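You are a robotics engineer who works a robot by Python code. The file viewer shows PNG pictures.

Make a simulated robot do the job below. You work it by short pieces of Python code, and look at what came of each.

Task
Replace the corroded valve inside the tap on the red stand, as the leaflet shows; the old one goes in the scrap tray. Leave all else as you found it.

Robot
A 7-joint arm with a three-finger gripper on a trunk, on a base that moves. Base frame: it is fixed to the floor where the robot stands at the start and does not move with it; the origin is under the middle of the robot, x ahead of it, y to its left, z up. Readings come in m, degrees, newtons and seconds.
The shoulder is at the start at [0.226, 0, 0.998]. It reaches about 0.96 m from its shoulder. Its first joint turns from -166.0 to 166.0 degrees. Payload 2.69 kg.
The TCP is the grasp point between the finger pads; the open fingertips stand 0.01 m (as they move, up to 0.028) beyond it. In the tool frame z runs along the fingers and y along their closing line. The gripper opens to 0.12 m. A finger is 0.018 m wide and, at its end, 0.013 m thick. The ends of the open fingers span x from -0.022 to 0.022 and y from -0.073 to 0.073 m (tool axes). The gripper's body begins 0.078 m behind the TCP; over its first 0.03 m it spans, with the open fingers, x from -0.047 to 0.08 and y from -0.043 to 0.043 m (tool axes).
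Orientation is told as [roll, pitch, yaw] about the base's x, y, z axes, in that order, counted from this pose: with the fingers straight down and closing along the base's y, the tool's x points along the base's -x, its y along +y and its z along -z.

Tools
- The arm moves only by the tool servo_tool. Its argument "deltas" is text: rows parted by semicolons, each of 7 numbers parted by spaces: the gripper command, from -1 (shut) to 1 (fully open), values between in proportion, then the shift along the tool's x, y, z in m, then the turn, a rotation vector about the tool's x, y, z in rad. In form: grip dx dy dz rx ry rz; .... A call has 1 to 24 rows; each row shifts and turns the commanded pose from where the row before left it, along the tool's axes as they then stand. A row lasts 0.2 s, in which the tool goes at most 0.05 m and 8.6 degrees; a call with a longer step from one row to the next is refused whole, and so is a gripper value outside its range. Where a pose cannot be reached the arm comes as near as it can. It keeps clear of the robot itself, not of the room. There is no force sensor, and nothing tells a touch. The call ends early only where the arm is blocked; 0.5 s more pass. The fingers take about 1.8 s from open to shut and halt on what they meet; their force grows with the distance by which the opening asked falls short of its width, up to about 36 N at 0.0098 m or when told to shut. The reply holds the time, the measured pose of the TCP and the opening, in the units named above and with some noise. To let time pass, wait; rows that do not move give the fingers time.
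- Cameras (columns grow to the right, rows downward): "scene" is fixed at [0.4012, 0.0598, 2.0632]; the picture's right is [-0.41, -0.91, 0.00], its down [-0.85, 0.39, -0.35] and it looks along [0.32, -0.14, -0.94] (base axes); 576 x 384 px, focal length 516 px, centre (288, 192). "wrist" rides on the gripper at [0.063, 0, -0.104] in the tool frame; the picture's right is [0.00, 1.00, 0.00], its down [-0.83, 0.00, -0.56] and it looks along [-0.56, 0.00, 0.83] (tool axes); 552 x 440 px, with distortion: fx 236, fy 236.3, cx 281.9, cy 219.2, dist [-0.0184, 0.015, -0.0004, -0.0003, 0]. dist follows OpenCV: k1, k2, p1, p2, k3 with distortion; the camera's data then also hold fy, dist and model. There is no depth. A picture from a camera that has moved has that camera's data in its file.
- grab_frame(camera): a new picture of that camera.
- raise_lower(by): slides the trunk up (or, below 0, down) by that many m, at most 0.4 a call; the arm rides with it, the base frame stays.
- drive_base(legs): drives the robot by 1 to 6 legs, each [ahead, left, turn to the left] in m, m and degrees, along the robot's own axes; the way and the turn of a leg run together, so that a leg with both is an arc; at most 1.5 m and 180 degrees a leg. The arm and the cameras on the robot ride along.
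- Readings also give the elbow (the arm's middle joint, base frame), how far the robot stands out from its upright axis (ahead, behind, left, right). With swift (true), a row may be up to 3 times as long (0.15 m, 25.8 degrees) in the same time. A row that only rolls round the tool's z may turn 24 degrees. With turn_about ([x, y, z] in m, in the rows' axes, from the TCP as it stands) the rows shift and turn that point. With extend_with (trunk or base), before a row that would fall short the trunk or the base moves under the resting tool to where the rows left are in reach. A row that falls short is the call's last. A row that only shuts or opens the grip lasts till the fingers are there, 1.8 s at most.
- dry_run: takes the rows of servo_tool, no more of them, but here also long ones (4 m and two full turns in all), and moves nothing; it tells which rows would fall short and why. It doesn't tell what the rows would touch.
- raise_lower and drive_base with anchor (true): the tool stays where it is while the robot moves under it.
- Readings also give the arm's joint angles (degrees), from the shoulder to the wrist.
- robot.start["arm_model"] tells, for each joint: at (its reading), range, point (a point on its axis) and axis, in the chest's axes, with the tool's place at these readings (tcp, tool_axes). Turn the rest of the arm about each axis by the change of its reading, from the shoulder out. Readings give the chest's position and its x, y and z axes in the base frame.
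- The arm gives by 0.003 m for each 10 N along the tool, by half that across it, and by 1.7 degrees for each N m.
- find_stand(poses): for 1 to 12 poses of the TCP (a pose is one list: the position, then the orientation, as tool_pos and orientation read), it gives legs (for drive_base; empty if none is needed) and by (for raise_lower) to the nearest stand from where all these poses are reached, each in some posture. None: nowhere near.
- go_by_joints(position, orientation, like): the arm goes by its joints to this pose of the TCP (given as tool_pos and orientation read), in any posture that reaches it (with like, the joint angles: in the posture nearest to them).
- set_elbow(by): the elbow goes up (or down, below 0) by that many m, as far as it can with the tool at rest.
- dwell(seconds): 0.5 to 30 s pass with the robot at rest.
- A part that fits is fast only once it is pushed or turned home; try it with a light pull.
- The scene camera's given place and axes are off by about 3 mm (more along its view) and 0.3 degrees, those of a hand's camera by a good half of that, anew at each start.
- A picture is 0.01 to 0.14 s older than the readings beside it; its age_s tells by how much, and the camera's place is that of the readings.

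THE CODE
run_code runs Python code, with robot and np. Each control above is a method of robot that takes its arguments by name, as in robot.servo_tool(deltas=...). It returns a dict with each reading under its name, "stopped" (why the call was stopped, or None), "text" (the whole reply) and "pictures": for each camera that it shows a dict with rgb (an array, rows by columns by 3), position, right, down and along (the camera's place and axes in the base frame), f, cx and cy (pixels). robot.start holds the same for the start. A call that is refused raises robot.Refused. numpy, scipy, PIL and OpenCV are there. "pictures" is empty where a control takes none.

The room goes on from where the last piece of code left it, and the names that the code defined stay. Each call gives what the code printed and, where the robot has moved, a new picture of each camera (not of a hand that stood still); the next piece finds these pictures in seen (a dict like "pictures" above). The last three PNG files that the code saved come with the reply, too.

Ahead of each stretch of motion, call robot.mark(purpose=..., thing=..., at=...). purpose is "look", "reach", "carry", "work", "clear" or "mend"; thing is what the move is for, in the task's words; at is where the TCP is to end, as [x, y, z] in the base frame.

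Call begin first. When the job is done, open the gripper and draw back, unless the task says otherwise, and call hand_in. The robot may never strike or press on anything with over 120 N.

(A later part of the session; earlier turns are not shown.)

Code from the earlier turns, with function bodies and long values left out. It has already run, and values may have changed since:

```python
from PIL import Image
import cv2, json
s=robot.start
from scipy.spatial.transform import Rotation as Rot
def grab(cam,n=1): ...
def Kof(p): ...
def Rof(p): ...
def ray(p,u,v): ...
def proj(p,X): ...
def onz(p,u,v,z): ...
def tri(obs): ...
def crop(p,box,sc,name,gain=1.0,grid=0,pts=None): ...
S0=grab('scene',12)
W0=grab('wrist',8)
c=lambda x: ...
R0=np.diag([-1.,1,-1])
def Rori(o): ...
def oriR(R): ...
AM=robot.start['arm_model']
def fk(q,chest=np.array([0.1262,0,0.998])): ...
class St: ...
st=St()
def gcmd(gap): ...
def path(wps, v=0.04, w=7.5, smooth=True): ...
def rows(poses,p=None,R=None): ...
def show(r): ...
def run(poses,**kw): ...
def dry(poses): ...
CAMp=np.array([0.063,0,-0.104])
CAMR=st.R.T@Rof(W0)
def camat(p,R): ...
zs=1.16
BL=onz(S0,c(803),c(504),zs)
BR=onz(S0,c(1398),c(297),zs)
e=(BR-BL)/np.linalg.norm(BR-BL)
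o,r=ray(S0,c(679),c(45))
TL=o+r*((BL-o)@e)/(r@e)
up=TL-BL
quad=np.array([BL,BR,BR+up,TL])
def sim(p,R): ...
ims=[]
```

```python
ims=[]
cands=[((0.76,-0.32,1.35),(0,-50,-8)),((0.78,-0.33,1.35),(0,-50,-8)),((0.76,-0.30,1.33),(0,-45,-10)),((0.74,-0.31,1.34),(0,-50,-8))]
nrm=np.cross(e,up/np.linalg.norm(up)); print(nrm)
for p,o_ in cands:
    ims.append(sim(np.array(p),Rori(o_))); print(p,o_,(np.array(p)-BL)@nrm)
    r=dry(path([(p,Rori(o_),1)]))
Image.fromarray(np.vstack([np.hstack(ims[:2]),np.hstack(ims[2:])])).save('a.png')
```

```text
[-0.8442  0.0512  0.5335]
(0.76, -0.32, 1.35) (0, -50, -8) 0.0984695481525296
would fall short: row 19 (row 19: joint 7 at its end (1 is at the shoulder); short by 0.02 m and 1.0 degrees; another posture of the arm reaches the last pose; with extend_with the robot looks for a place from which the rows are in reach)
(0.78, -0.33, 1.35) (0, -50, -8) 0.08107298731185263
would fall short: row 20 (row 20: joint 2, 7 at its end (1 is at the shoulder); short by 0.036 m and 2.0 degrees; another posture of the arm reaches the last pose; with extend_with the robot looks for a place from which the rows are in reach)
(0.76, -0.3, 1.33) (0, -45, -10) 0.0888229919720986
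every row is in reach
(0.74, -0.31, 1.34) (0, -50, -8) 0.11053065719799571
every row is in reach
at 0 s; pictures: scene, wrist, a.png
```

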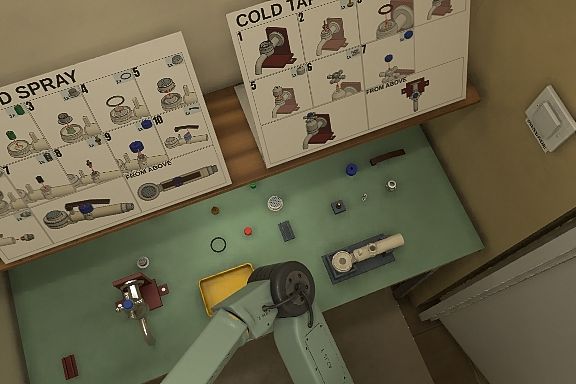

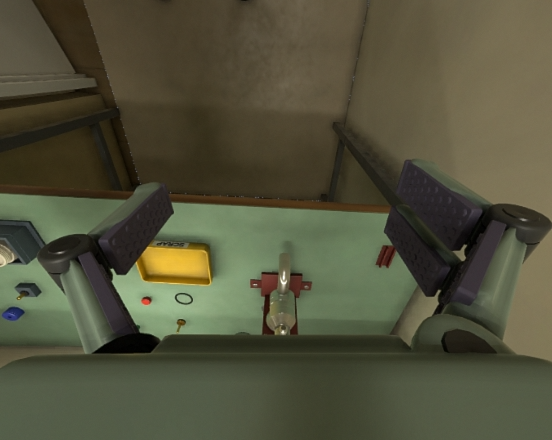

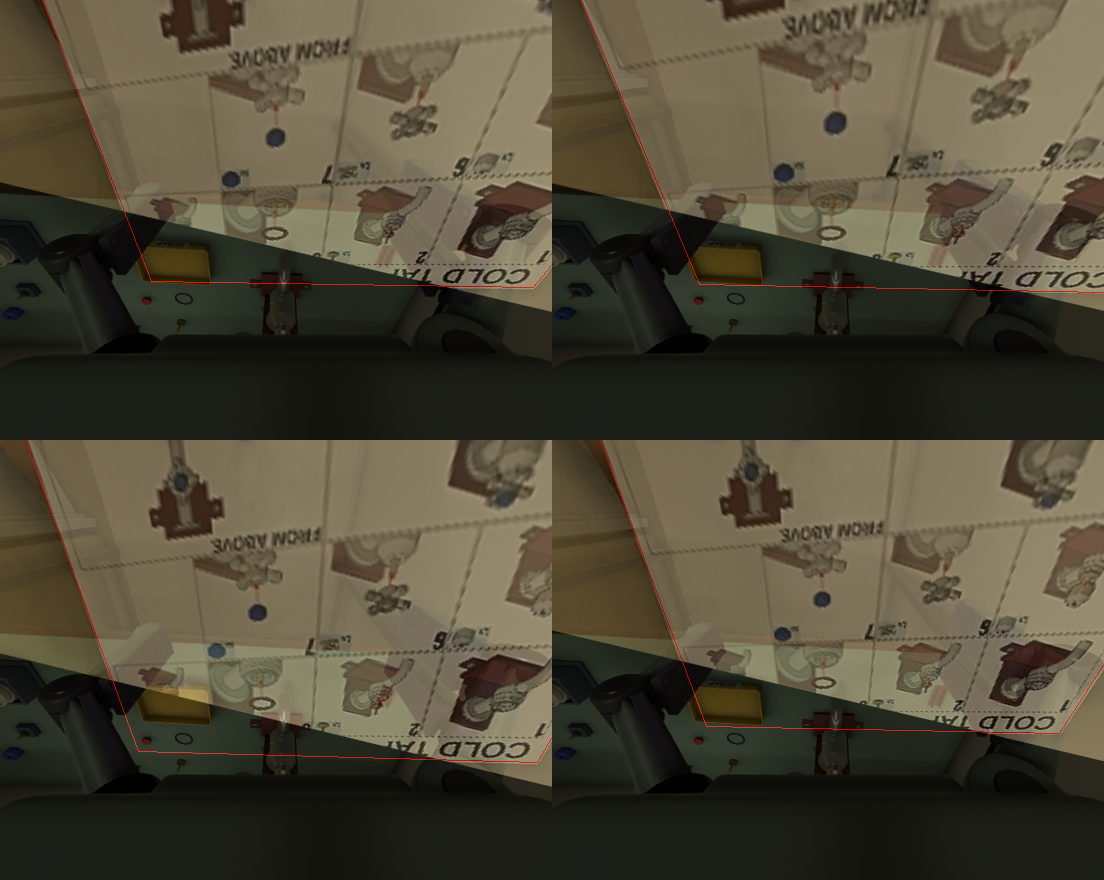

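```python
ims=[]
cands=[((0.76,-0.31,1.34),(0,-48,-22)),((0.77,-0.32,1.35),(0,-48,-20)),((0.75,-0.33,1.34),(0,-48,-18)),((0.76,-0.33,1.35),(0,-50,-25))]
for p,o_ in cands:
    ims.append(sim(np.array(p),Rori(o_))); print(p,o_,(np.array(p)-BL)@nrm)
    r=dry(path([(p,Rori(o_),1)]))
Image.fromarray(np.vstack([np.hstack(ims[:2]),np.hstack(ims[2:])])).save('a.png')
```

```text
(0.76, -0.31, 1.34) (0, -48, -22) 0.0936462700623141
every row is in reach
(0.77, -0.32, 1.35) (0, -48, -20) 0.0900273545846888
every row is in reach
(0.75, -0.33, 1.34) (0, -48, -18) 0.10106411622016415
every row is in reach
(0.76, -0.33, 1.35) (0, -50, -25) 0.09795737444753422
would fall short: row 10, 11, 12, 13, 14, 15, 16 (row 10: the arm would meet the robot's body; short by 0.016 m and 1.0 degrees; another posture of the arm reaches the last pose; with extend_with the robot looks for a place from which the rows are in reach)
at 0 s; pictures: scene, wrist, a.png
```

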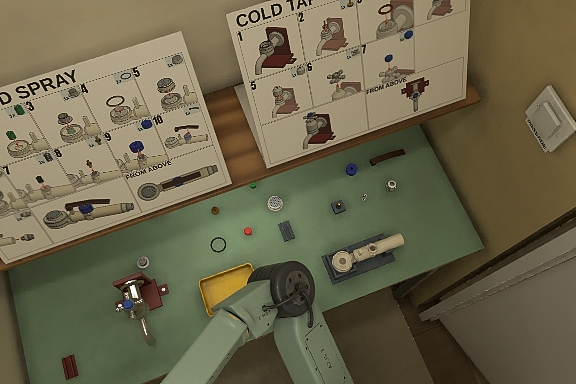

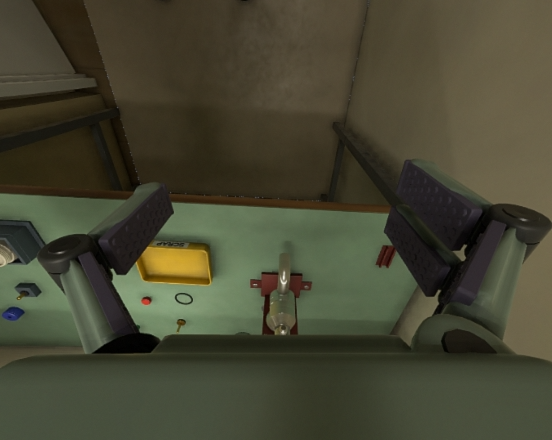

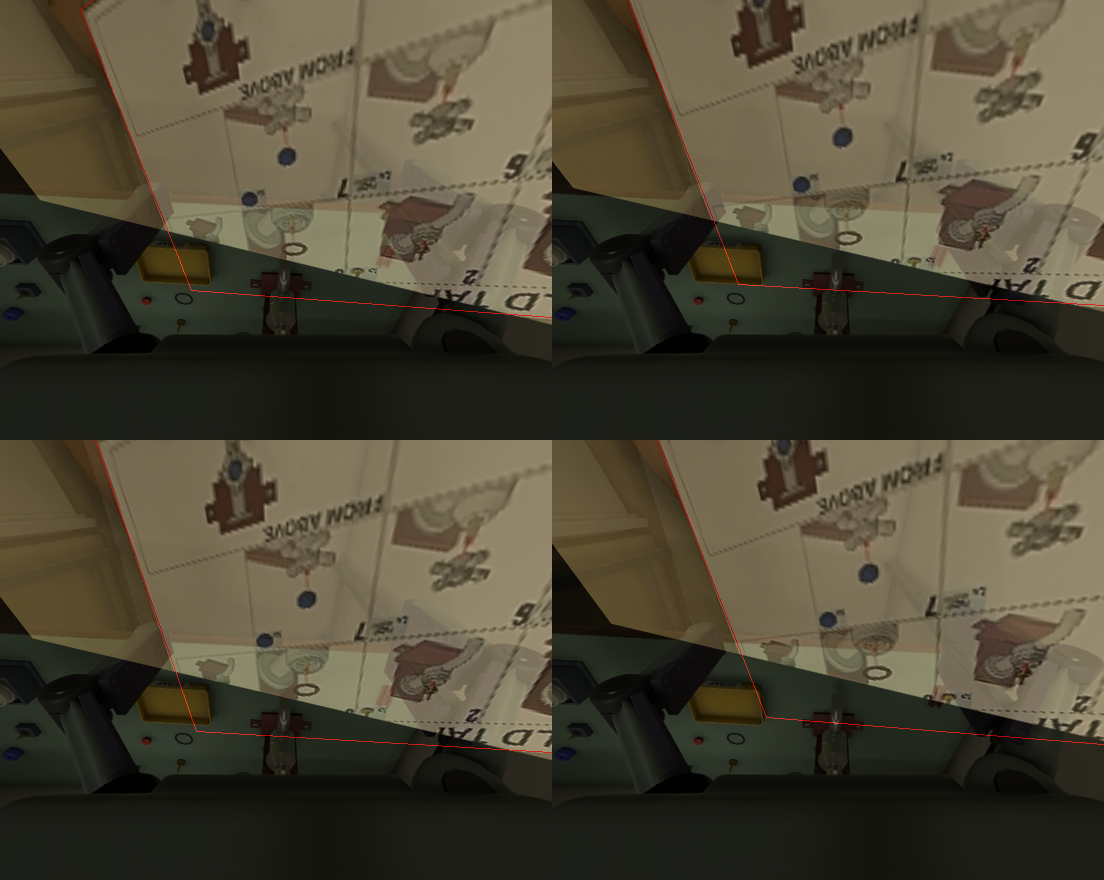

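```python
robot.mark(purpose='look',thing='the leaflet',at=[0.77,-0.32,1.35])
lookpath=path([((0.77,-0.32,1.35),Rori((0,-48,-20)),1)],v=0.042)
print(len(lookpath))
r=run(lookpath[:-2])
W1=grab('wrist',8)
Image.fromarray(cv2.resize(np.clip(W1['rgb'][340::-1,::-1]*1.2,0,255),None,fx=3,fy=3,interpolation=cv2.INTER_CUBIC).clip(0,255).astype(np.uint8)).save('a.png')
```

```text
19
t 4.0 pos [0.7354, -0.2548, 1.3184] ori [-1.4, -42.7, -17.1] gap 0.1202 | err mm [ 3.5368  1.4211 -2.4316] stopped None
  q [65.5, 120.9, -43.7, 65.9, -98.4, 104.7, -155.4] elbow [0.3697, -0.2585, 1.207] trunk [-0.575, 0.038]
at 4 s; pictures: scene, wrist, a.png
```

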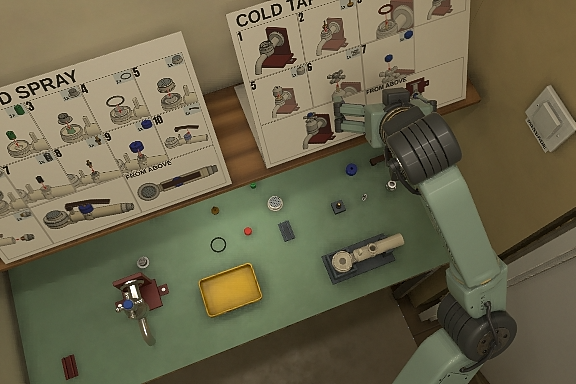

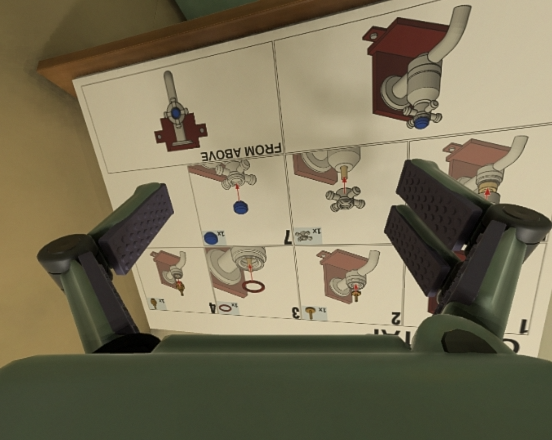

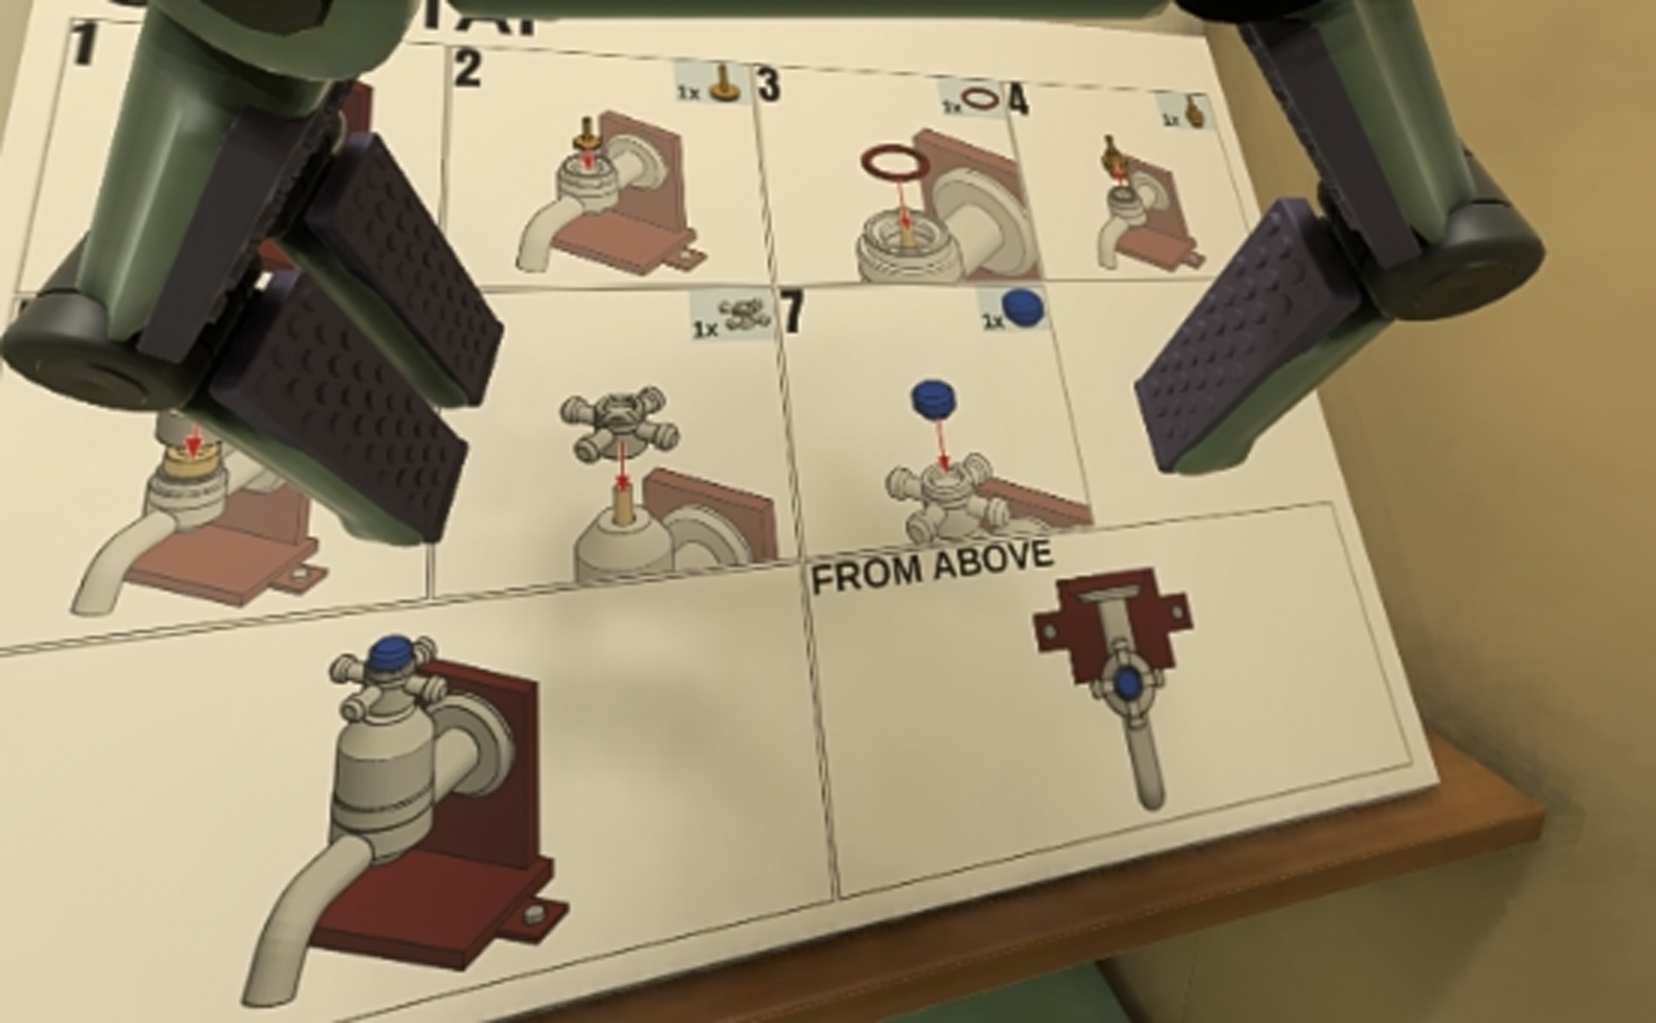

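```python
W1=grab('wrist',20); S1=grab('scene',12)
def cropr(p,box,sc,gain=1.2):
    x0,y0,x1,y1=box
    a=cv2.resize(np.clip(np.array(p['rgb'],float)[y0:y1,x0:x1][::-1,::-1]*gain,0,255),None,fx=sc,fy=sc,interpolation=cv2.INTER_LANCZOS4)
    return a.clip(0,255).astype(np.uint8)
Image.fromarray(cropr(W1,(140,240,385,325),7)).save('a.png')
Image.fromarray(np.hstack([cropr(W1,(290,135,380,245),8),cropr(W1,(440,130,540,240),8)])).save('b.png')
Image.fromarray(np.hstack([cropr(W1,(355,0,480,135),7),cropr(W1,(135,40,235,175),7)])).save('c.png')
f=lambda X,Y:(551-c(X),340-c(Y))
print('leaf BR',tri([(S0,c(1398),c(297)),(W1,*f(1439,783))]))
print('shelf corner',tri([(S0,c(1441),c(298)),(W1,*f(1543,808))]))
print('cap in pic7',tri([(S0,388.3,57.6),(W1,*f(934,400))]))
print('cap in final',tri([(S0,c(931),c(344)),(W1,*f(391,653))]))
print(robot.dwell.__doc__)
print(st.p,oriR(st.R))
```

```text
leaf BR (array([ 0.7456, -0.4821,  1.1677]), [0.0021, 0.0021])
shelf corner (array([ 0.7344, -0.5116,  1.1621]), [0.0012, 0.0012])
cap in pic7 (array([ 0.8261, -0.3278,  1.2883]), [0.0, 0.0])
cap in final (array([ 0.8053, -0.167 ,  1.2382]), [0.0012, 0.0012])
None
[ 0.7319 -0.2562  1.3208] [ -1.0853 -42.9803 -17.2438]
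at 4 s; pictures: a.png, b.png, c.png
```

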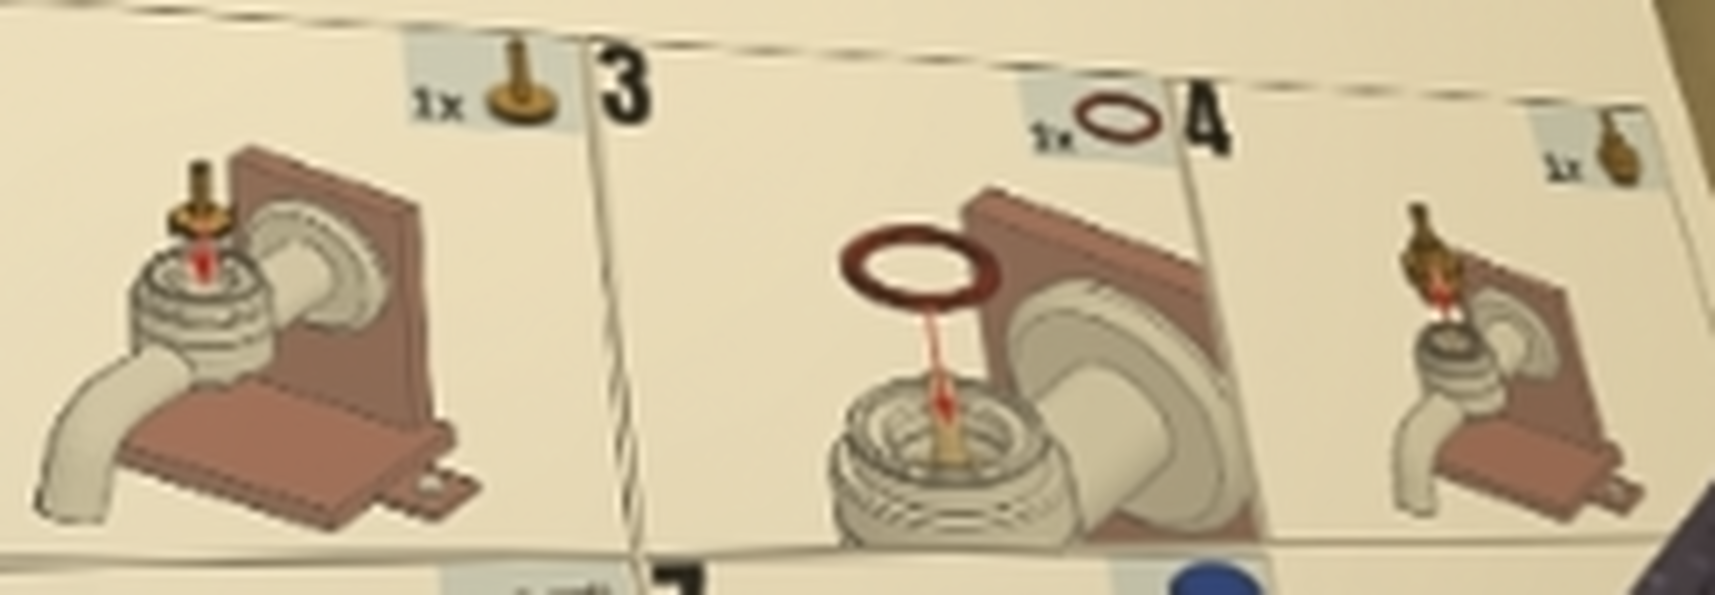

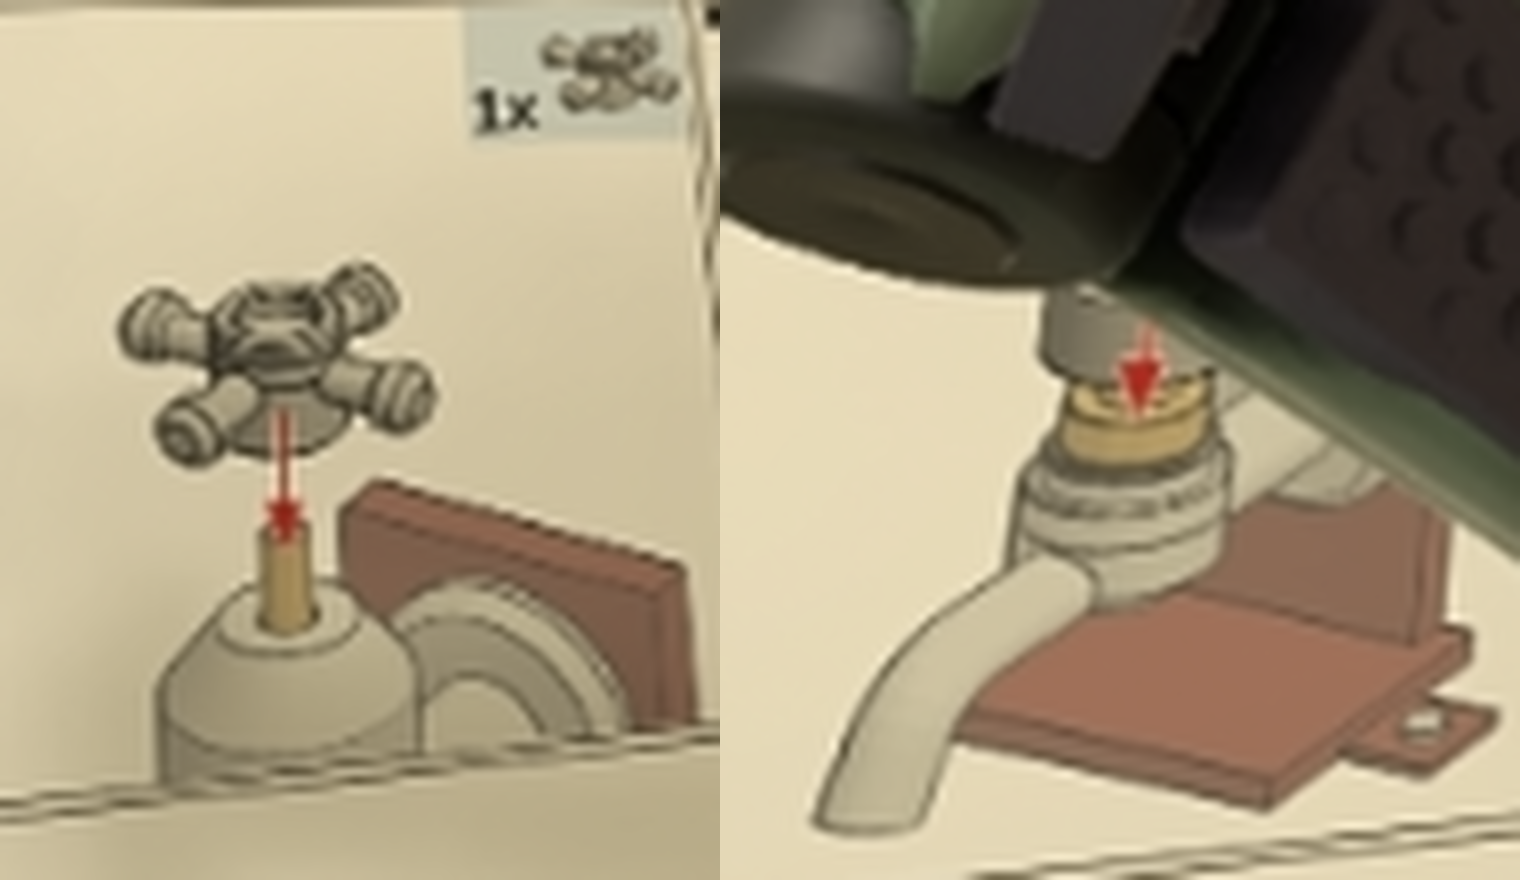

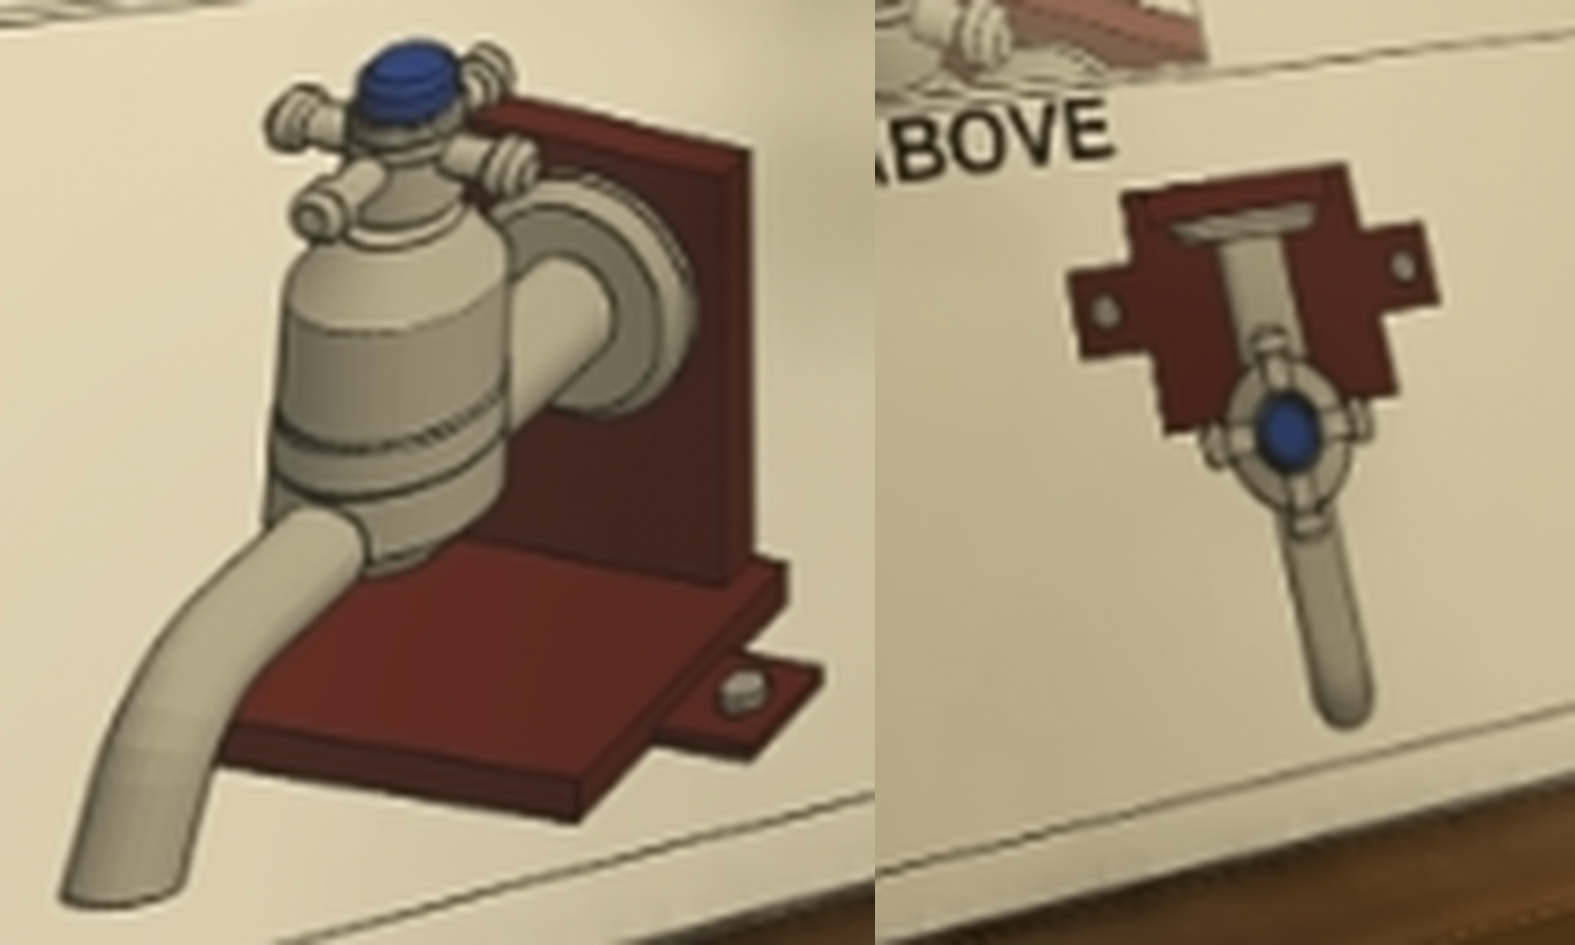

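```python
r=robot.grab_frame(camera='wrist'); print(r.keys()); print(r['text'])
for i in range(6):
    r=robot.grab_frame(camera='wrist'); p=r['pictures']['wrist']; print(r.get('tool_pos'),r.get('orientation'),p['position'],p['along'],p['right'])
print(fk(st.last['joint angles']))
Rm=Rori(st.last['orientation']); print(Rm.T@Rof(W1), Rm.T@(W1['position']-st.last['tool_pos']))
```

```text
dict_keys(['stopped', 'text', 'taken', 'pictures'])
taken
None None [ 0.6256 -0.2193  1.3541] [ 0.925  -0.2986 -0.2352] [ 0.3025  0.9529 -0.0202]
None None [ 0.6256 -0.2193  1.3541] [ 0.925  -0.2986 -0.2352] [ 0.3025  0.9529 -0.0202]
None None [ 0.6256 -0.2193  1.3541] [ 0.925  -0.2986 -0.2352] [ 0.3025  0.9529 -0.0202]
None None [ 0.6256 -0.2193  1.3541] [ 0.925  -0.2986 -0.2352] [ 0.3025  0.9529 -0.0202]
None None [ 0.6256 -0.2193  1.3541] [ 0.925  -0.2986 -0.2352] [ 0.3025  0.9529 -0.0202]
None None [ 0.6256 -0.2193  1.3541] [ 0.925  -0.2986 -0.2352] [ 0.3025  0.9529 -0.0202]
(array([ 0.7351, -0.2551,  1.319 ]), array([[-0.7021,  0.3082,  0.6419],
       [ 0.2141,  0.9511, -0.2226],
       [-0.6791, -0.0189, -0.7338]]), array([[ 0.2262,  0.    ,  1.098 ],
       [ 0.2262,  0.    ,  0.998 ],
       [ 0.2646, -0.0843,  1.0534],
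       [ 0.3711, -0.259 ,  1.2048],
       [ 0.4423, -0.2642,  1.3018],
       [ 0.584 , -0.2028,  1.4917],
       [ 0.6289, -0.2184,  1.4403]]))
[[ 0.0071 -0.832  -0.5547]
 [ 1.      0.0039  0.0069]
 [-0.0036 -0.5548  0.832 ]] [ 0.0606 -0.0009 -0.1045]
at 4 s; pictures: none, as the robot has not moved
```

```python
print({k:v for k,v in st.last['pictures']['wrist'].items() if k!='rgb'} if st.last['pictures'] else st.last['text'])
print({k:v for k,v in seen['wrist'].items() if k!='rgb'} if 'wrist' in seen else seen.keys())
print(st.last['text'])
th=np.arctan2(0.5546,0.8321)
CAMR=np.array([[0,1,0],[-np.cos(th),0,-np.sin(th)],[-np.sin(th),0,np.cos(th)]]).T
def toolfrom(p):
    R=Rof(p)@CAMR.T; return np.array(p['position'])-R@CAMp, R
for W in (W0,W1):
    a,b=toolfrom(W); print(a,oriR(b))
r=dry(path([((0.62,0.05,1.22),Rori((0,-18,-8)),0.5),((0.64,0.24,1.11),Rori((0,-3,-3)),0.2)]))
```

```text
time: 4.0
tool_pos: [0.7354, -0.2548, 1.3184]
orientation: [-1.4, -42.7, -17.1]
finger_gap: 0.1202
joint angles: [65.5, 120.9, -43.7, 65.9, -98.4, 104.7, -155.4]
elbow: [0.3697, -0.2585, 1.207]
joints allow a turn about the tool's z of: [330.0, -10.0]
trunk travel left (down, up): [-0.575, 0.038]
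robot x, y, heading: [-0.0034, 0.0011, 0.1]
stands out: [0.779, 0.306, 0.306, 0.328]
chest position: [0.1262, -0.0, 0.9982]
chest axes: [[1.0, 0.0, 0.0], [0.0, 1.0, 0.0], [0.0, 0.0, 1.0]]
{'position': array([ 0.6256, -0.2193,  1.3541]), 'right': array([ 0.3025,  0.9529, -0.0202]), 'down': array([ 0.2301, -0.0526,  0.9718]), 'along': array([ 0.925 , -0.2986, -0.2352]), 'f': 236.0, 'cx': 281.9, 'cy': 219.2, 'fy': 236.3, 'dist': array([-0.0184,  0.015 , -0.0004, -0.0003,  0.    ]), 'model': 'radial', 'age_s': 0.031}
time: 4.0
tool_pos: [0.7354, -0.2548, 1.3184]
orientation: [-1.4, -42.7, -17.1]
finger_gap: 0.1202
joint angles: [65.5, 120.9, -43.7, 65.9, -98.4, 104.7, -155.4]
elbow: [0.3697, -0.2585, 1.207]
joints allow a turn about the tool's z of: [330.0, -10.0]
trunk travel left (down, up): [-0.575, 0.038]
robot x, y, heading: [-0.0034, 0.0011, 0.1]
stands out: [0.779, 0.306, 0.306, 0.328]
chest position: [0.1262, -0.0, 0.9982]
chest axes: [[1.0, 0.0, 0.0], [0.0, 1.0, 0.0], [0.0, 0.0, 1.0]]
[0.4078 0.2845 1.0737] [ 0.0032 -0.      0.2395]
[ 0.7368 -0.2553  1.3204] [ -1.5693 -42.7006 -16.548 ]
would fall short: row 7, 8 (row 7: joint 2, 6 at its end (1 is at the shoulder); short by 0.028 m and 3.0 degrees; another posture of the arm reaches the last pose; with extend_with the robot looks for a place from which the rows are in reach)
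at 4 s; pictures: scene, wrist
```

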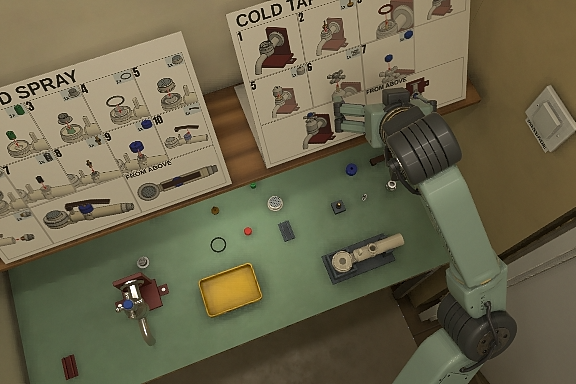

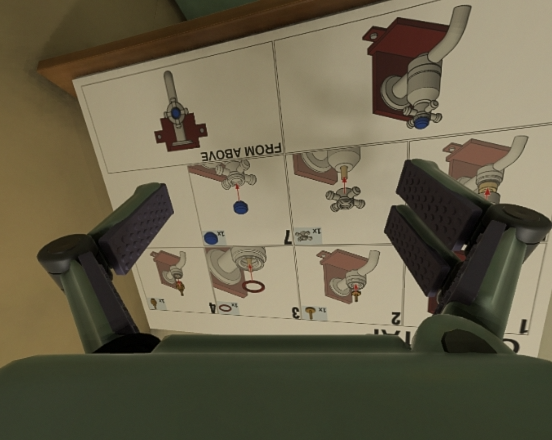

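```python
def spline(wps,v=0.04,w=7.5,ease=False):
    # smooth path through waypoints (pos,R,grip)
    from scipy.interpolate import CubicSpline, PchipInterpolator
    from scipy.spatial.transform import RotationSpline, Slerp
    P=np.array([st.p]+[a[0] for a in wps],float); Rs=Rot.from_matrix([st.R]+[a[1] for a in wps]); G=[st.g]+[a[2] for a in wps]
    dt=[max(np.linalg.norm(P[i+1]-P[i])/v,np.degrees((Rs[i].inv()*Rs[i+1]).magnitude())/w,1e-3) for i in range(len(wps))]
    T=np.r_[0,np.cumsum(dt)]
    f=PchipInterpolator(T,P); g=Slerp(T,Rs)
    tt=np.linspace(0,T[-1],2000); pp=f(tt); rr=g(np.clip(tt,0,T[-1]))
    ds=np.maximum(np.linalg.norm(np.diff(pp,axis=0),axis=1)/v,np.degrees((rr[:-1].inv()*rr[1:]).magnitude())/w)
    S=np.r_[0,np.cumsum(ds)]; n=max(1,int(np.ceil(S[-1]-1e-6)))
    ts=np.clip(np.interp(np.arange(1,n+1)/n*S[-1],S,tt),0,T[-1]); ts[-1]=T[-1]
    return [(f(t),g(t).as_matrix(),G[min(len(G)-1,max(1,np.searchsorted(T,t)))]) for t in ts]
LOG=[]
def look(name=None,n=6):
    W=grab('wrist',n); W['cp']=st.p.copy(); W['cR']=st.R.copy(); W['r']={k:v for k,v in st.last.items() if k!='pictures'}; LOG.append(W)
    a,b=toolfrom(W); print('LOG',len(LOG)-1,'camtool',a,oriR(b),'cmd',st.p,oriR(st.R),'fk',fk(st.last['joint angles'],np.array(st.last['chest position']))[0])
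    return W
pth=spline([((0.67,0.0,1.20),Rori((0,-30,-8)),1),((0.615,0.23,1.085),Rori((0,-14,0)),1)],v=0.042)
r=dry(pth)
if 'every row' in r['text']:
    robot.mark(purpose='reach',thing='blue cap on the tap',at=[0.672,0.287,1.02])
    run(pth); W2=look()
    crop(W2,(220,100,460,340),6,'a.png',1.2,20)
```

```text
every row is in reach
t 7.3 pos [0.6154, 0.2318, 1.0851] ori [0.0, -13.9, 0.0] gap 0.1202 | err mm [0.4 1.8 0.1] stopped None
  q [26.3, 119.9, -63.6, 100.9, -68.5, 105.4, -96.8] elbow [0.5119, -0.1067, 1.1905] trunk [-0.575, 0.038]
LOG 0 camtool [0.6147 0.2297 1.0865] [ -0.1255 -14.0235   0.2361] cmd [0.615 0.23  1.085] [  0. -14.   0.] fk [0.6149 0.2306 1.0848]
at 7 s; pictures: scene, wrist, a.png
```

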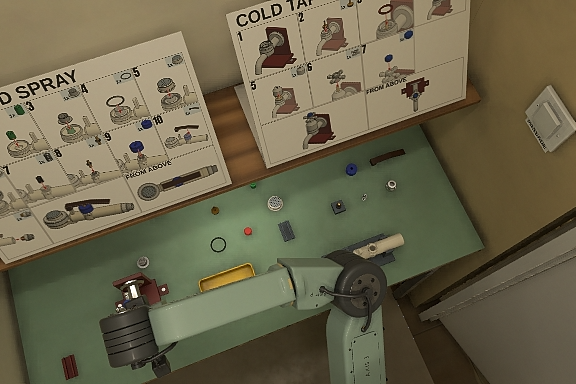

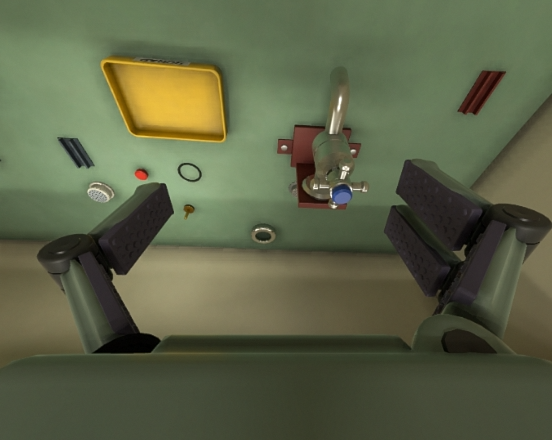

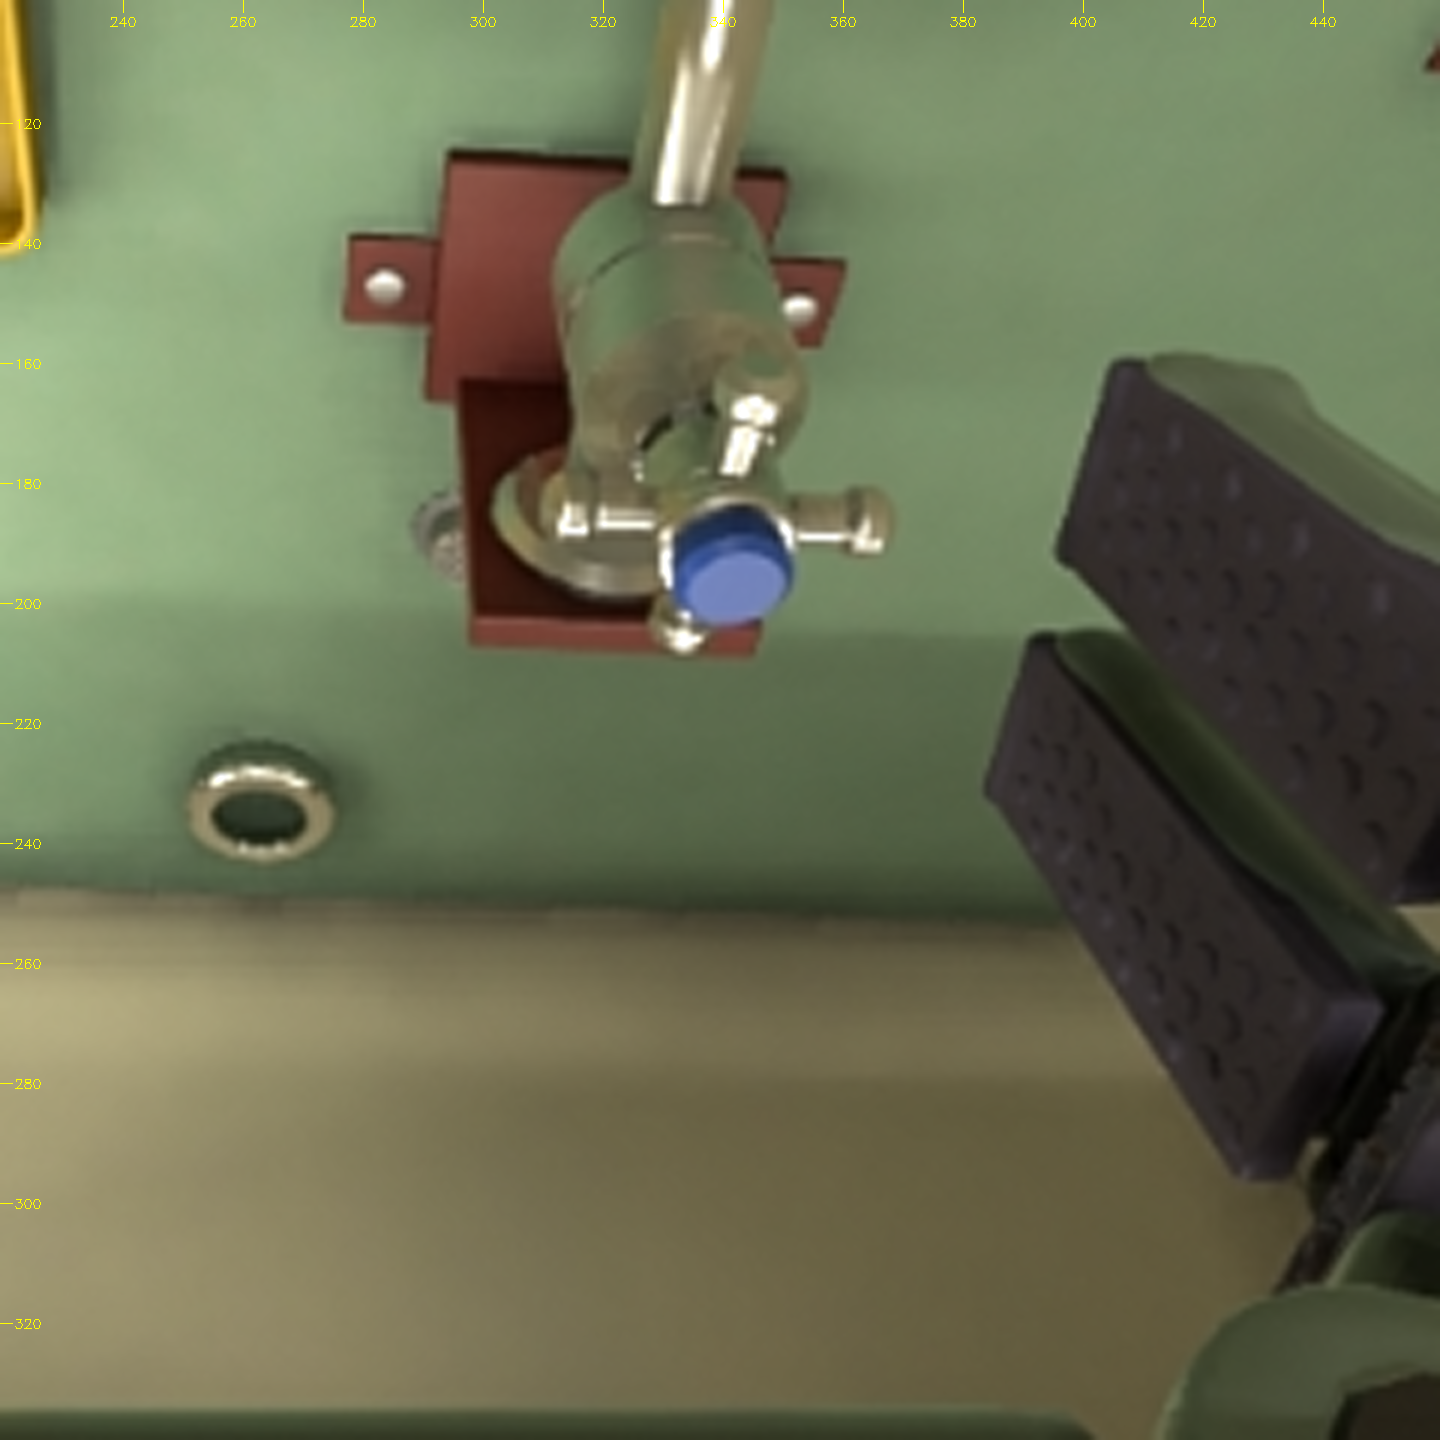

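```python
W2=look(n=16)
crop(W2,(270,115,380,215),14,'a.png',1.2,10)
crop(W2,(50,50,230,230),8,'b.png',1.2,10)
crop(W2,(440,55,530,130),10,'c.png',1.5,10)
print('cap top',tri([(S0,127.3,303.7),(W2,341.5,197.3)]))
print('boltR',tri([(S0,162.8,288.8),(W2,283.5,147.3),(W0,254.7,284)]))
print('boltR ww',tri([(W2,283.5,147.3),(W0,254.7,284)]))
print('boltL ww',tri([(W2,352.7,151),(W0,306,286.5)]))
print('plate corner',tri([(W2,294.3,124.6),(W0,261,271.8)]))
print('ring',tri([(W2,189.6,172.4),(W0,183.5,298.2)]), onz(S0,217.9,244,0.857))
```

```text
LOG 1 camtool [0.6147 0.2297 1.0865] [ -0.1255 -14.0235   0.2361] cmd [0.615 0.23  1.085] [  0. -14.   0.] fk [0.6149 0.2306 1.0848]
cap top (array([0.6768, 0.2884, 1.0091]), [0.003, 0.003])
boltR (array([0.7131, 0.2339, 0.8605]), [0.0042, 0.002, 0.0028])
boltR ww (array([0.7168, 0.2315, 0.8553]), [0.0005, 0.0005])
boltL ww (array([0.7198, 0.3349, 0.8591]), [0.0008, 0.0008])
plate corner (array([0.6811, 0.246 , 0.8562]), [0.0007, 0.0007])
ring (array([0.7653, 0.0761, 0.8527]), [0.0007, 0.0007]) [0.7622 0.0819 0.857 ]
at 7 s; pictures: a.png, b.png, c.png
```

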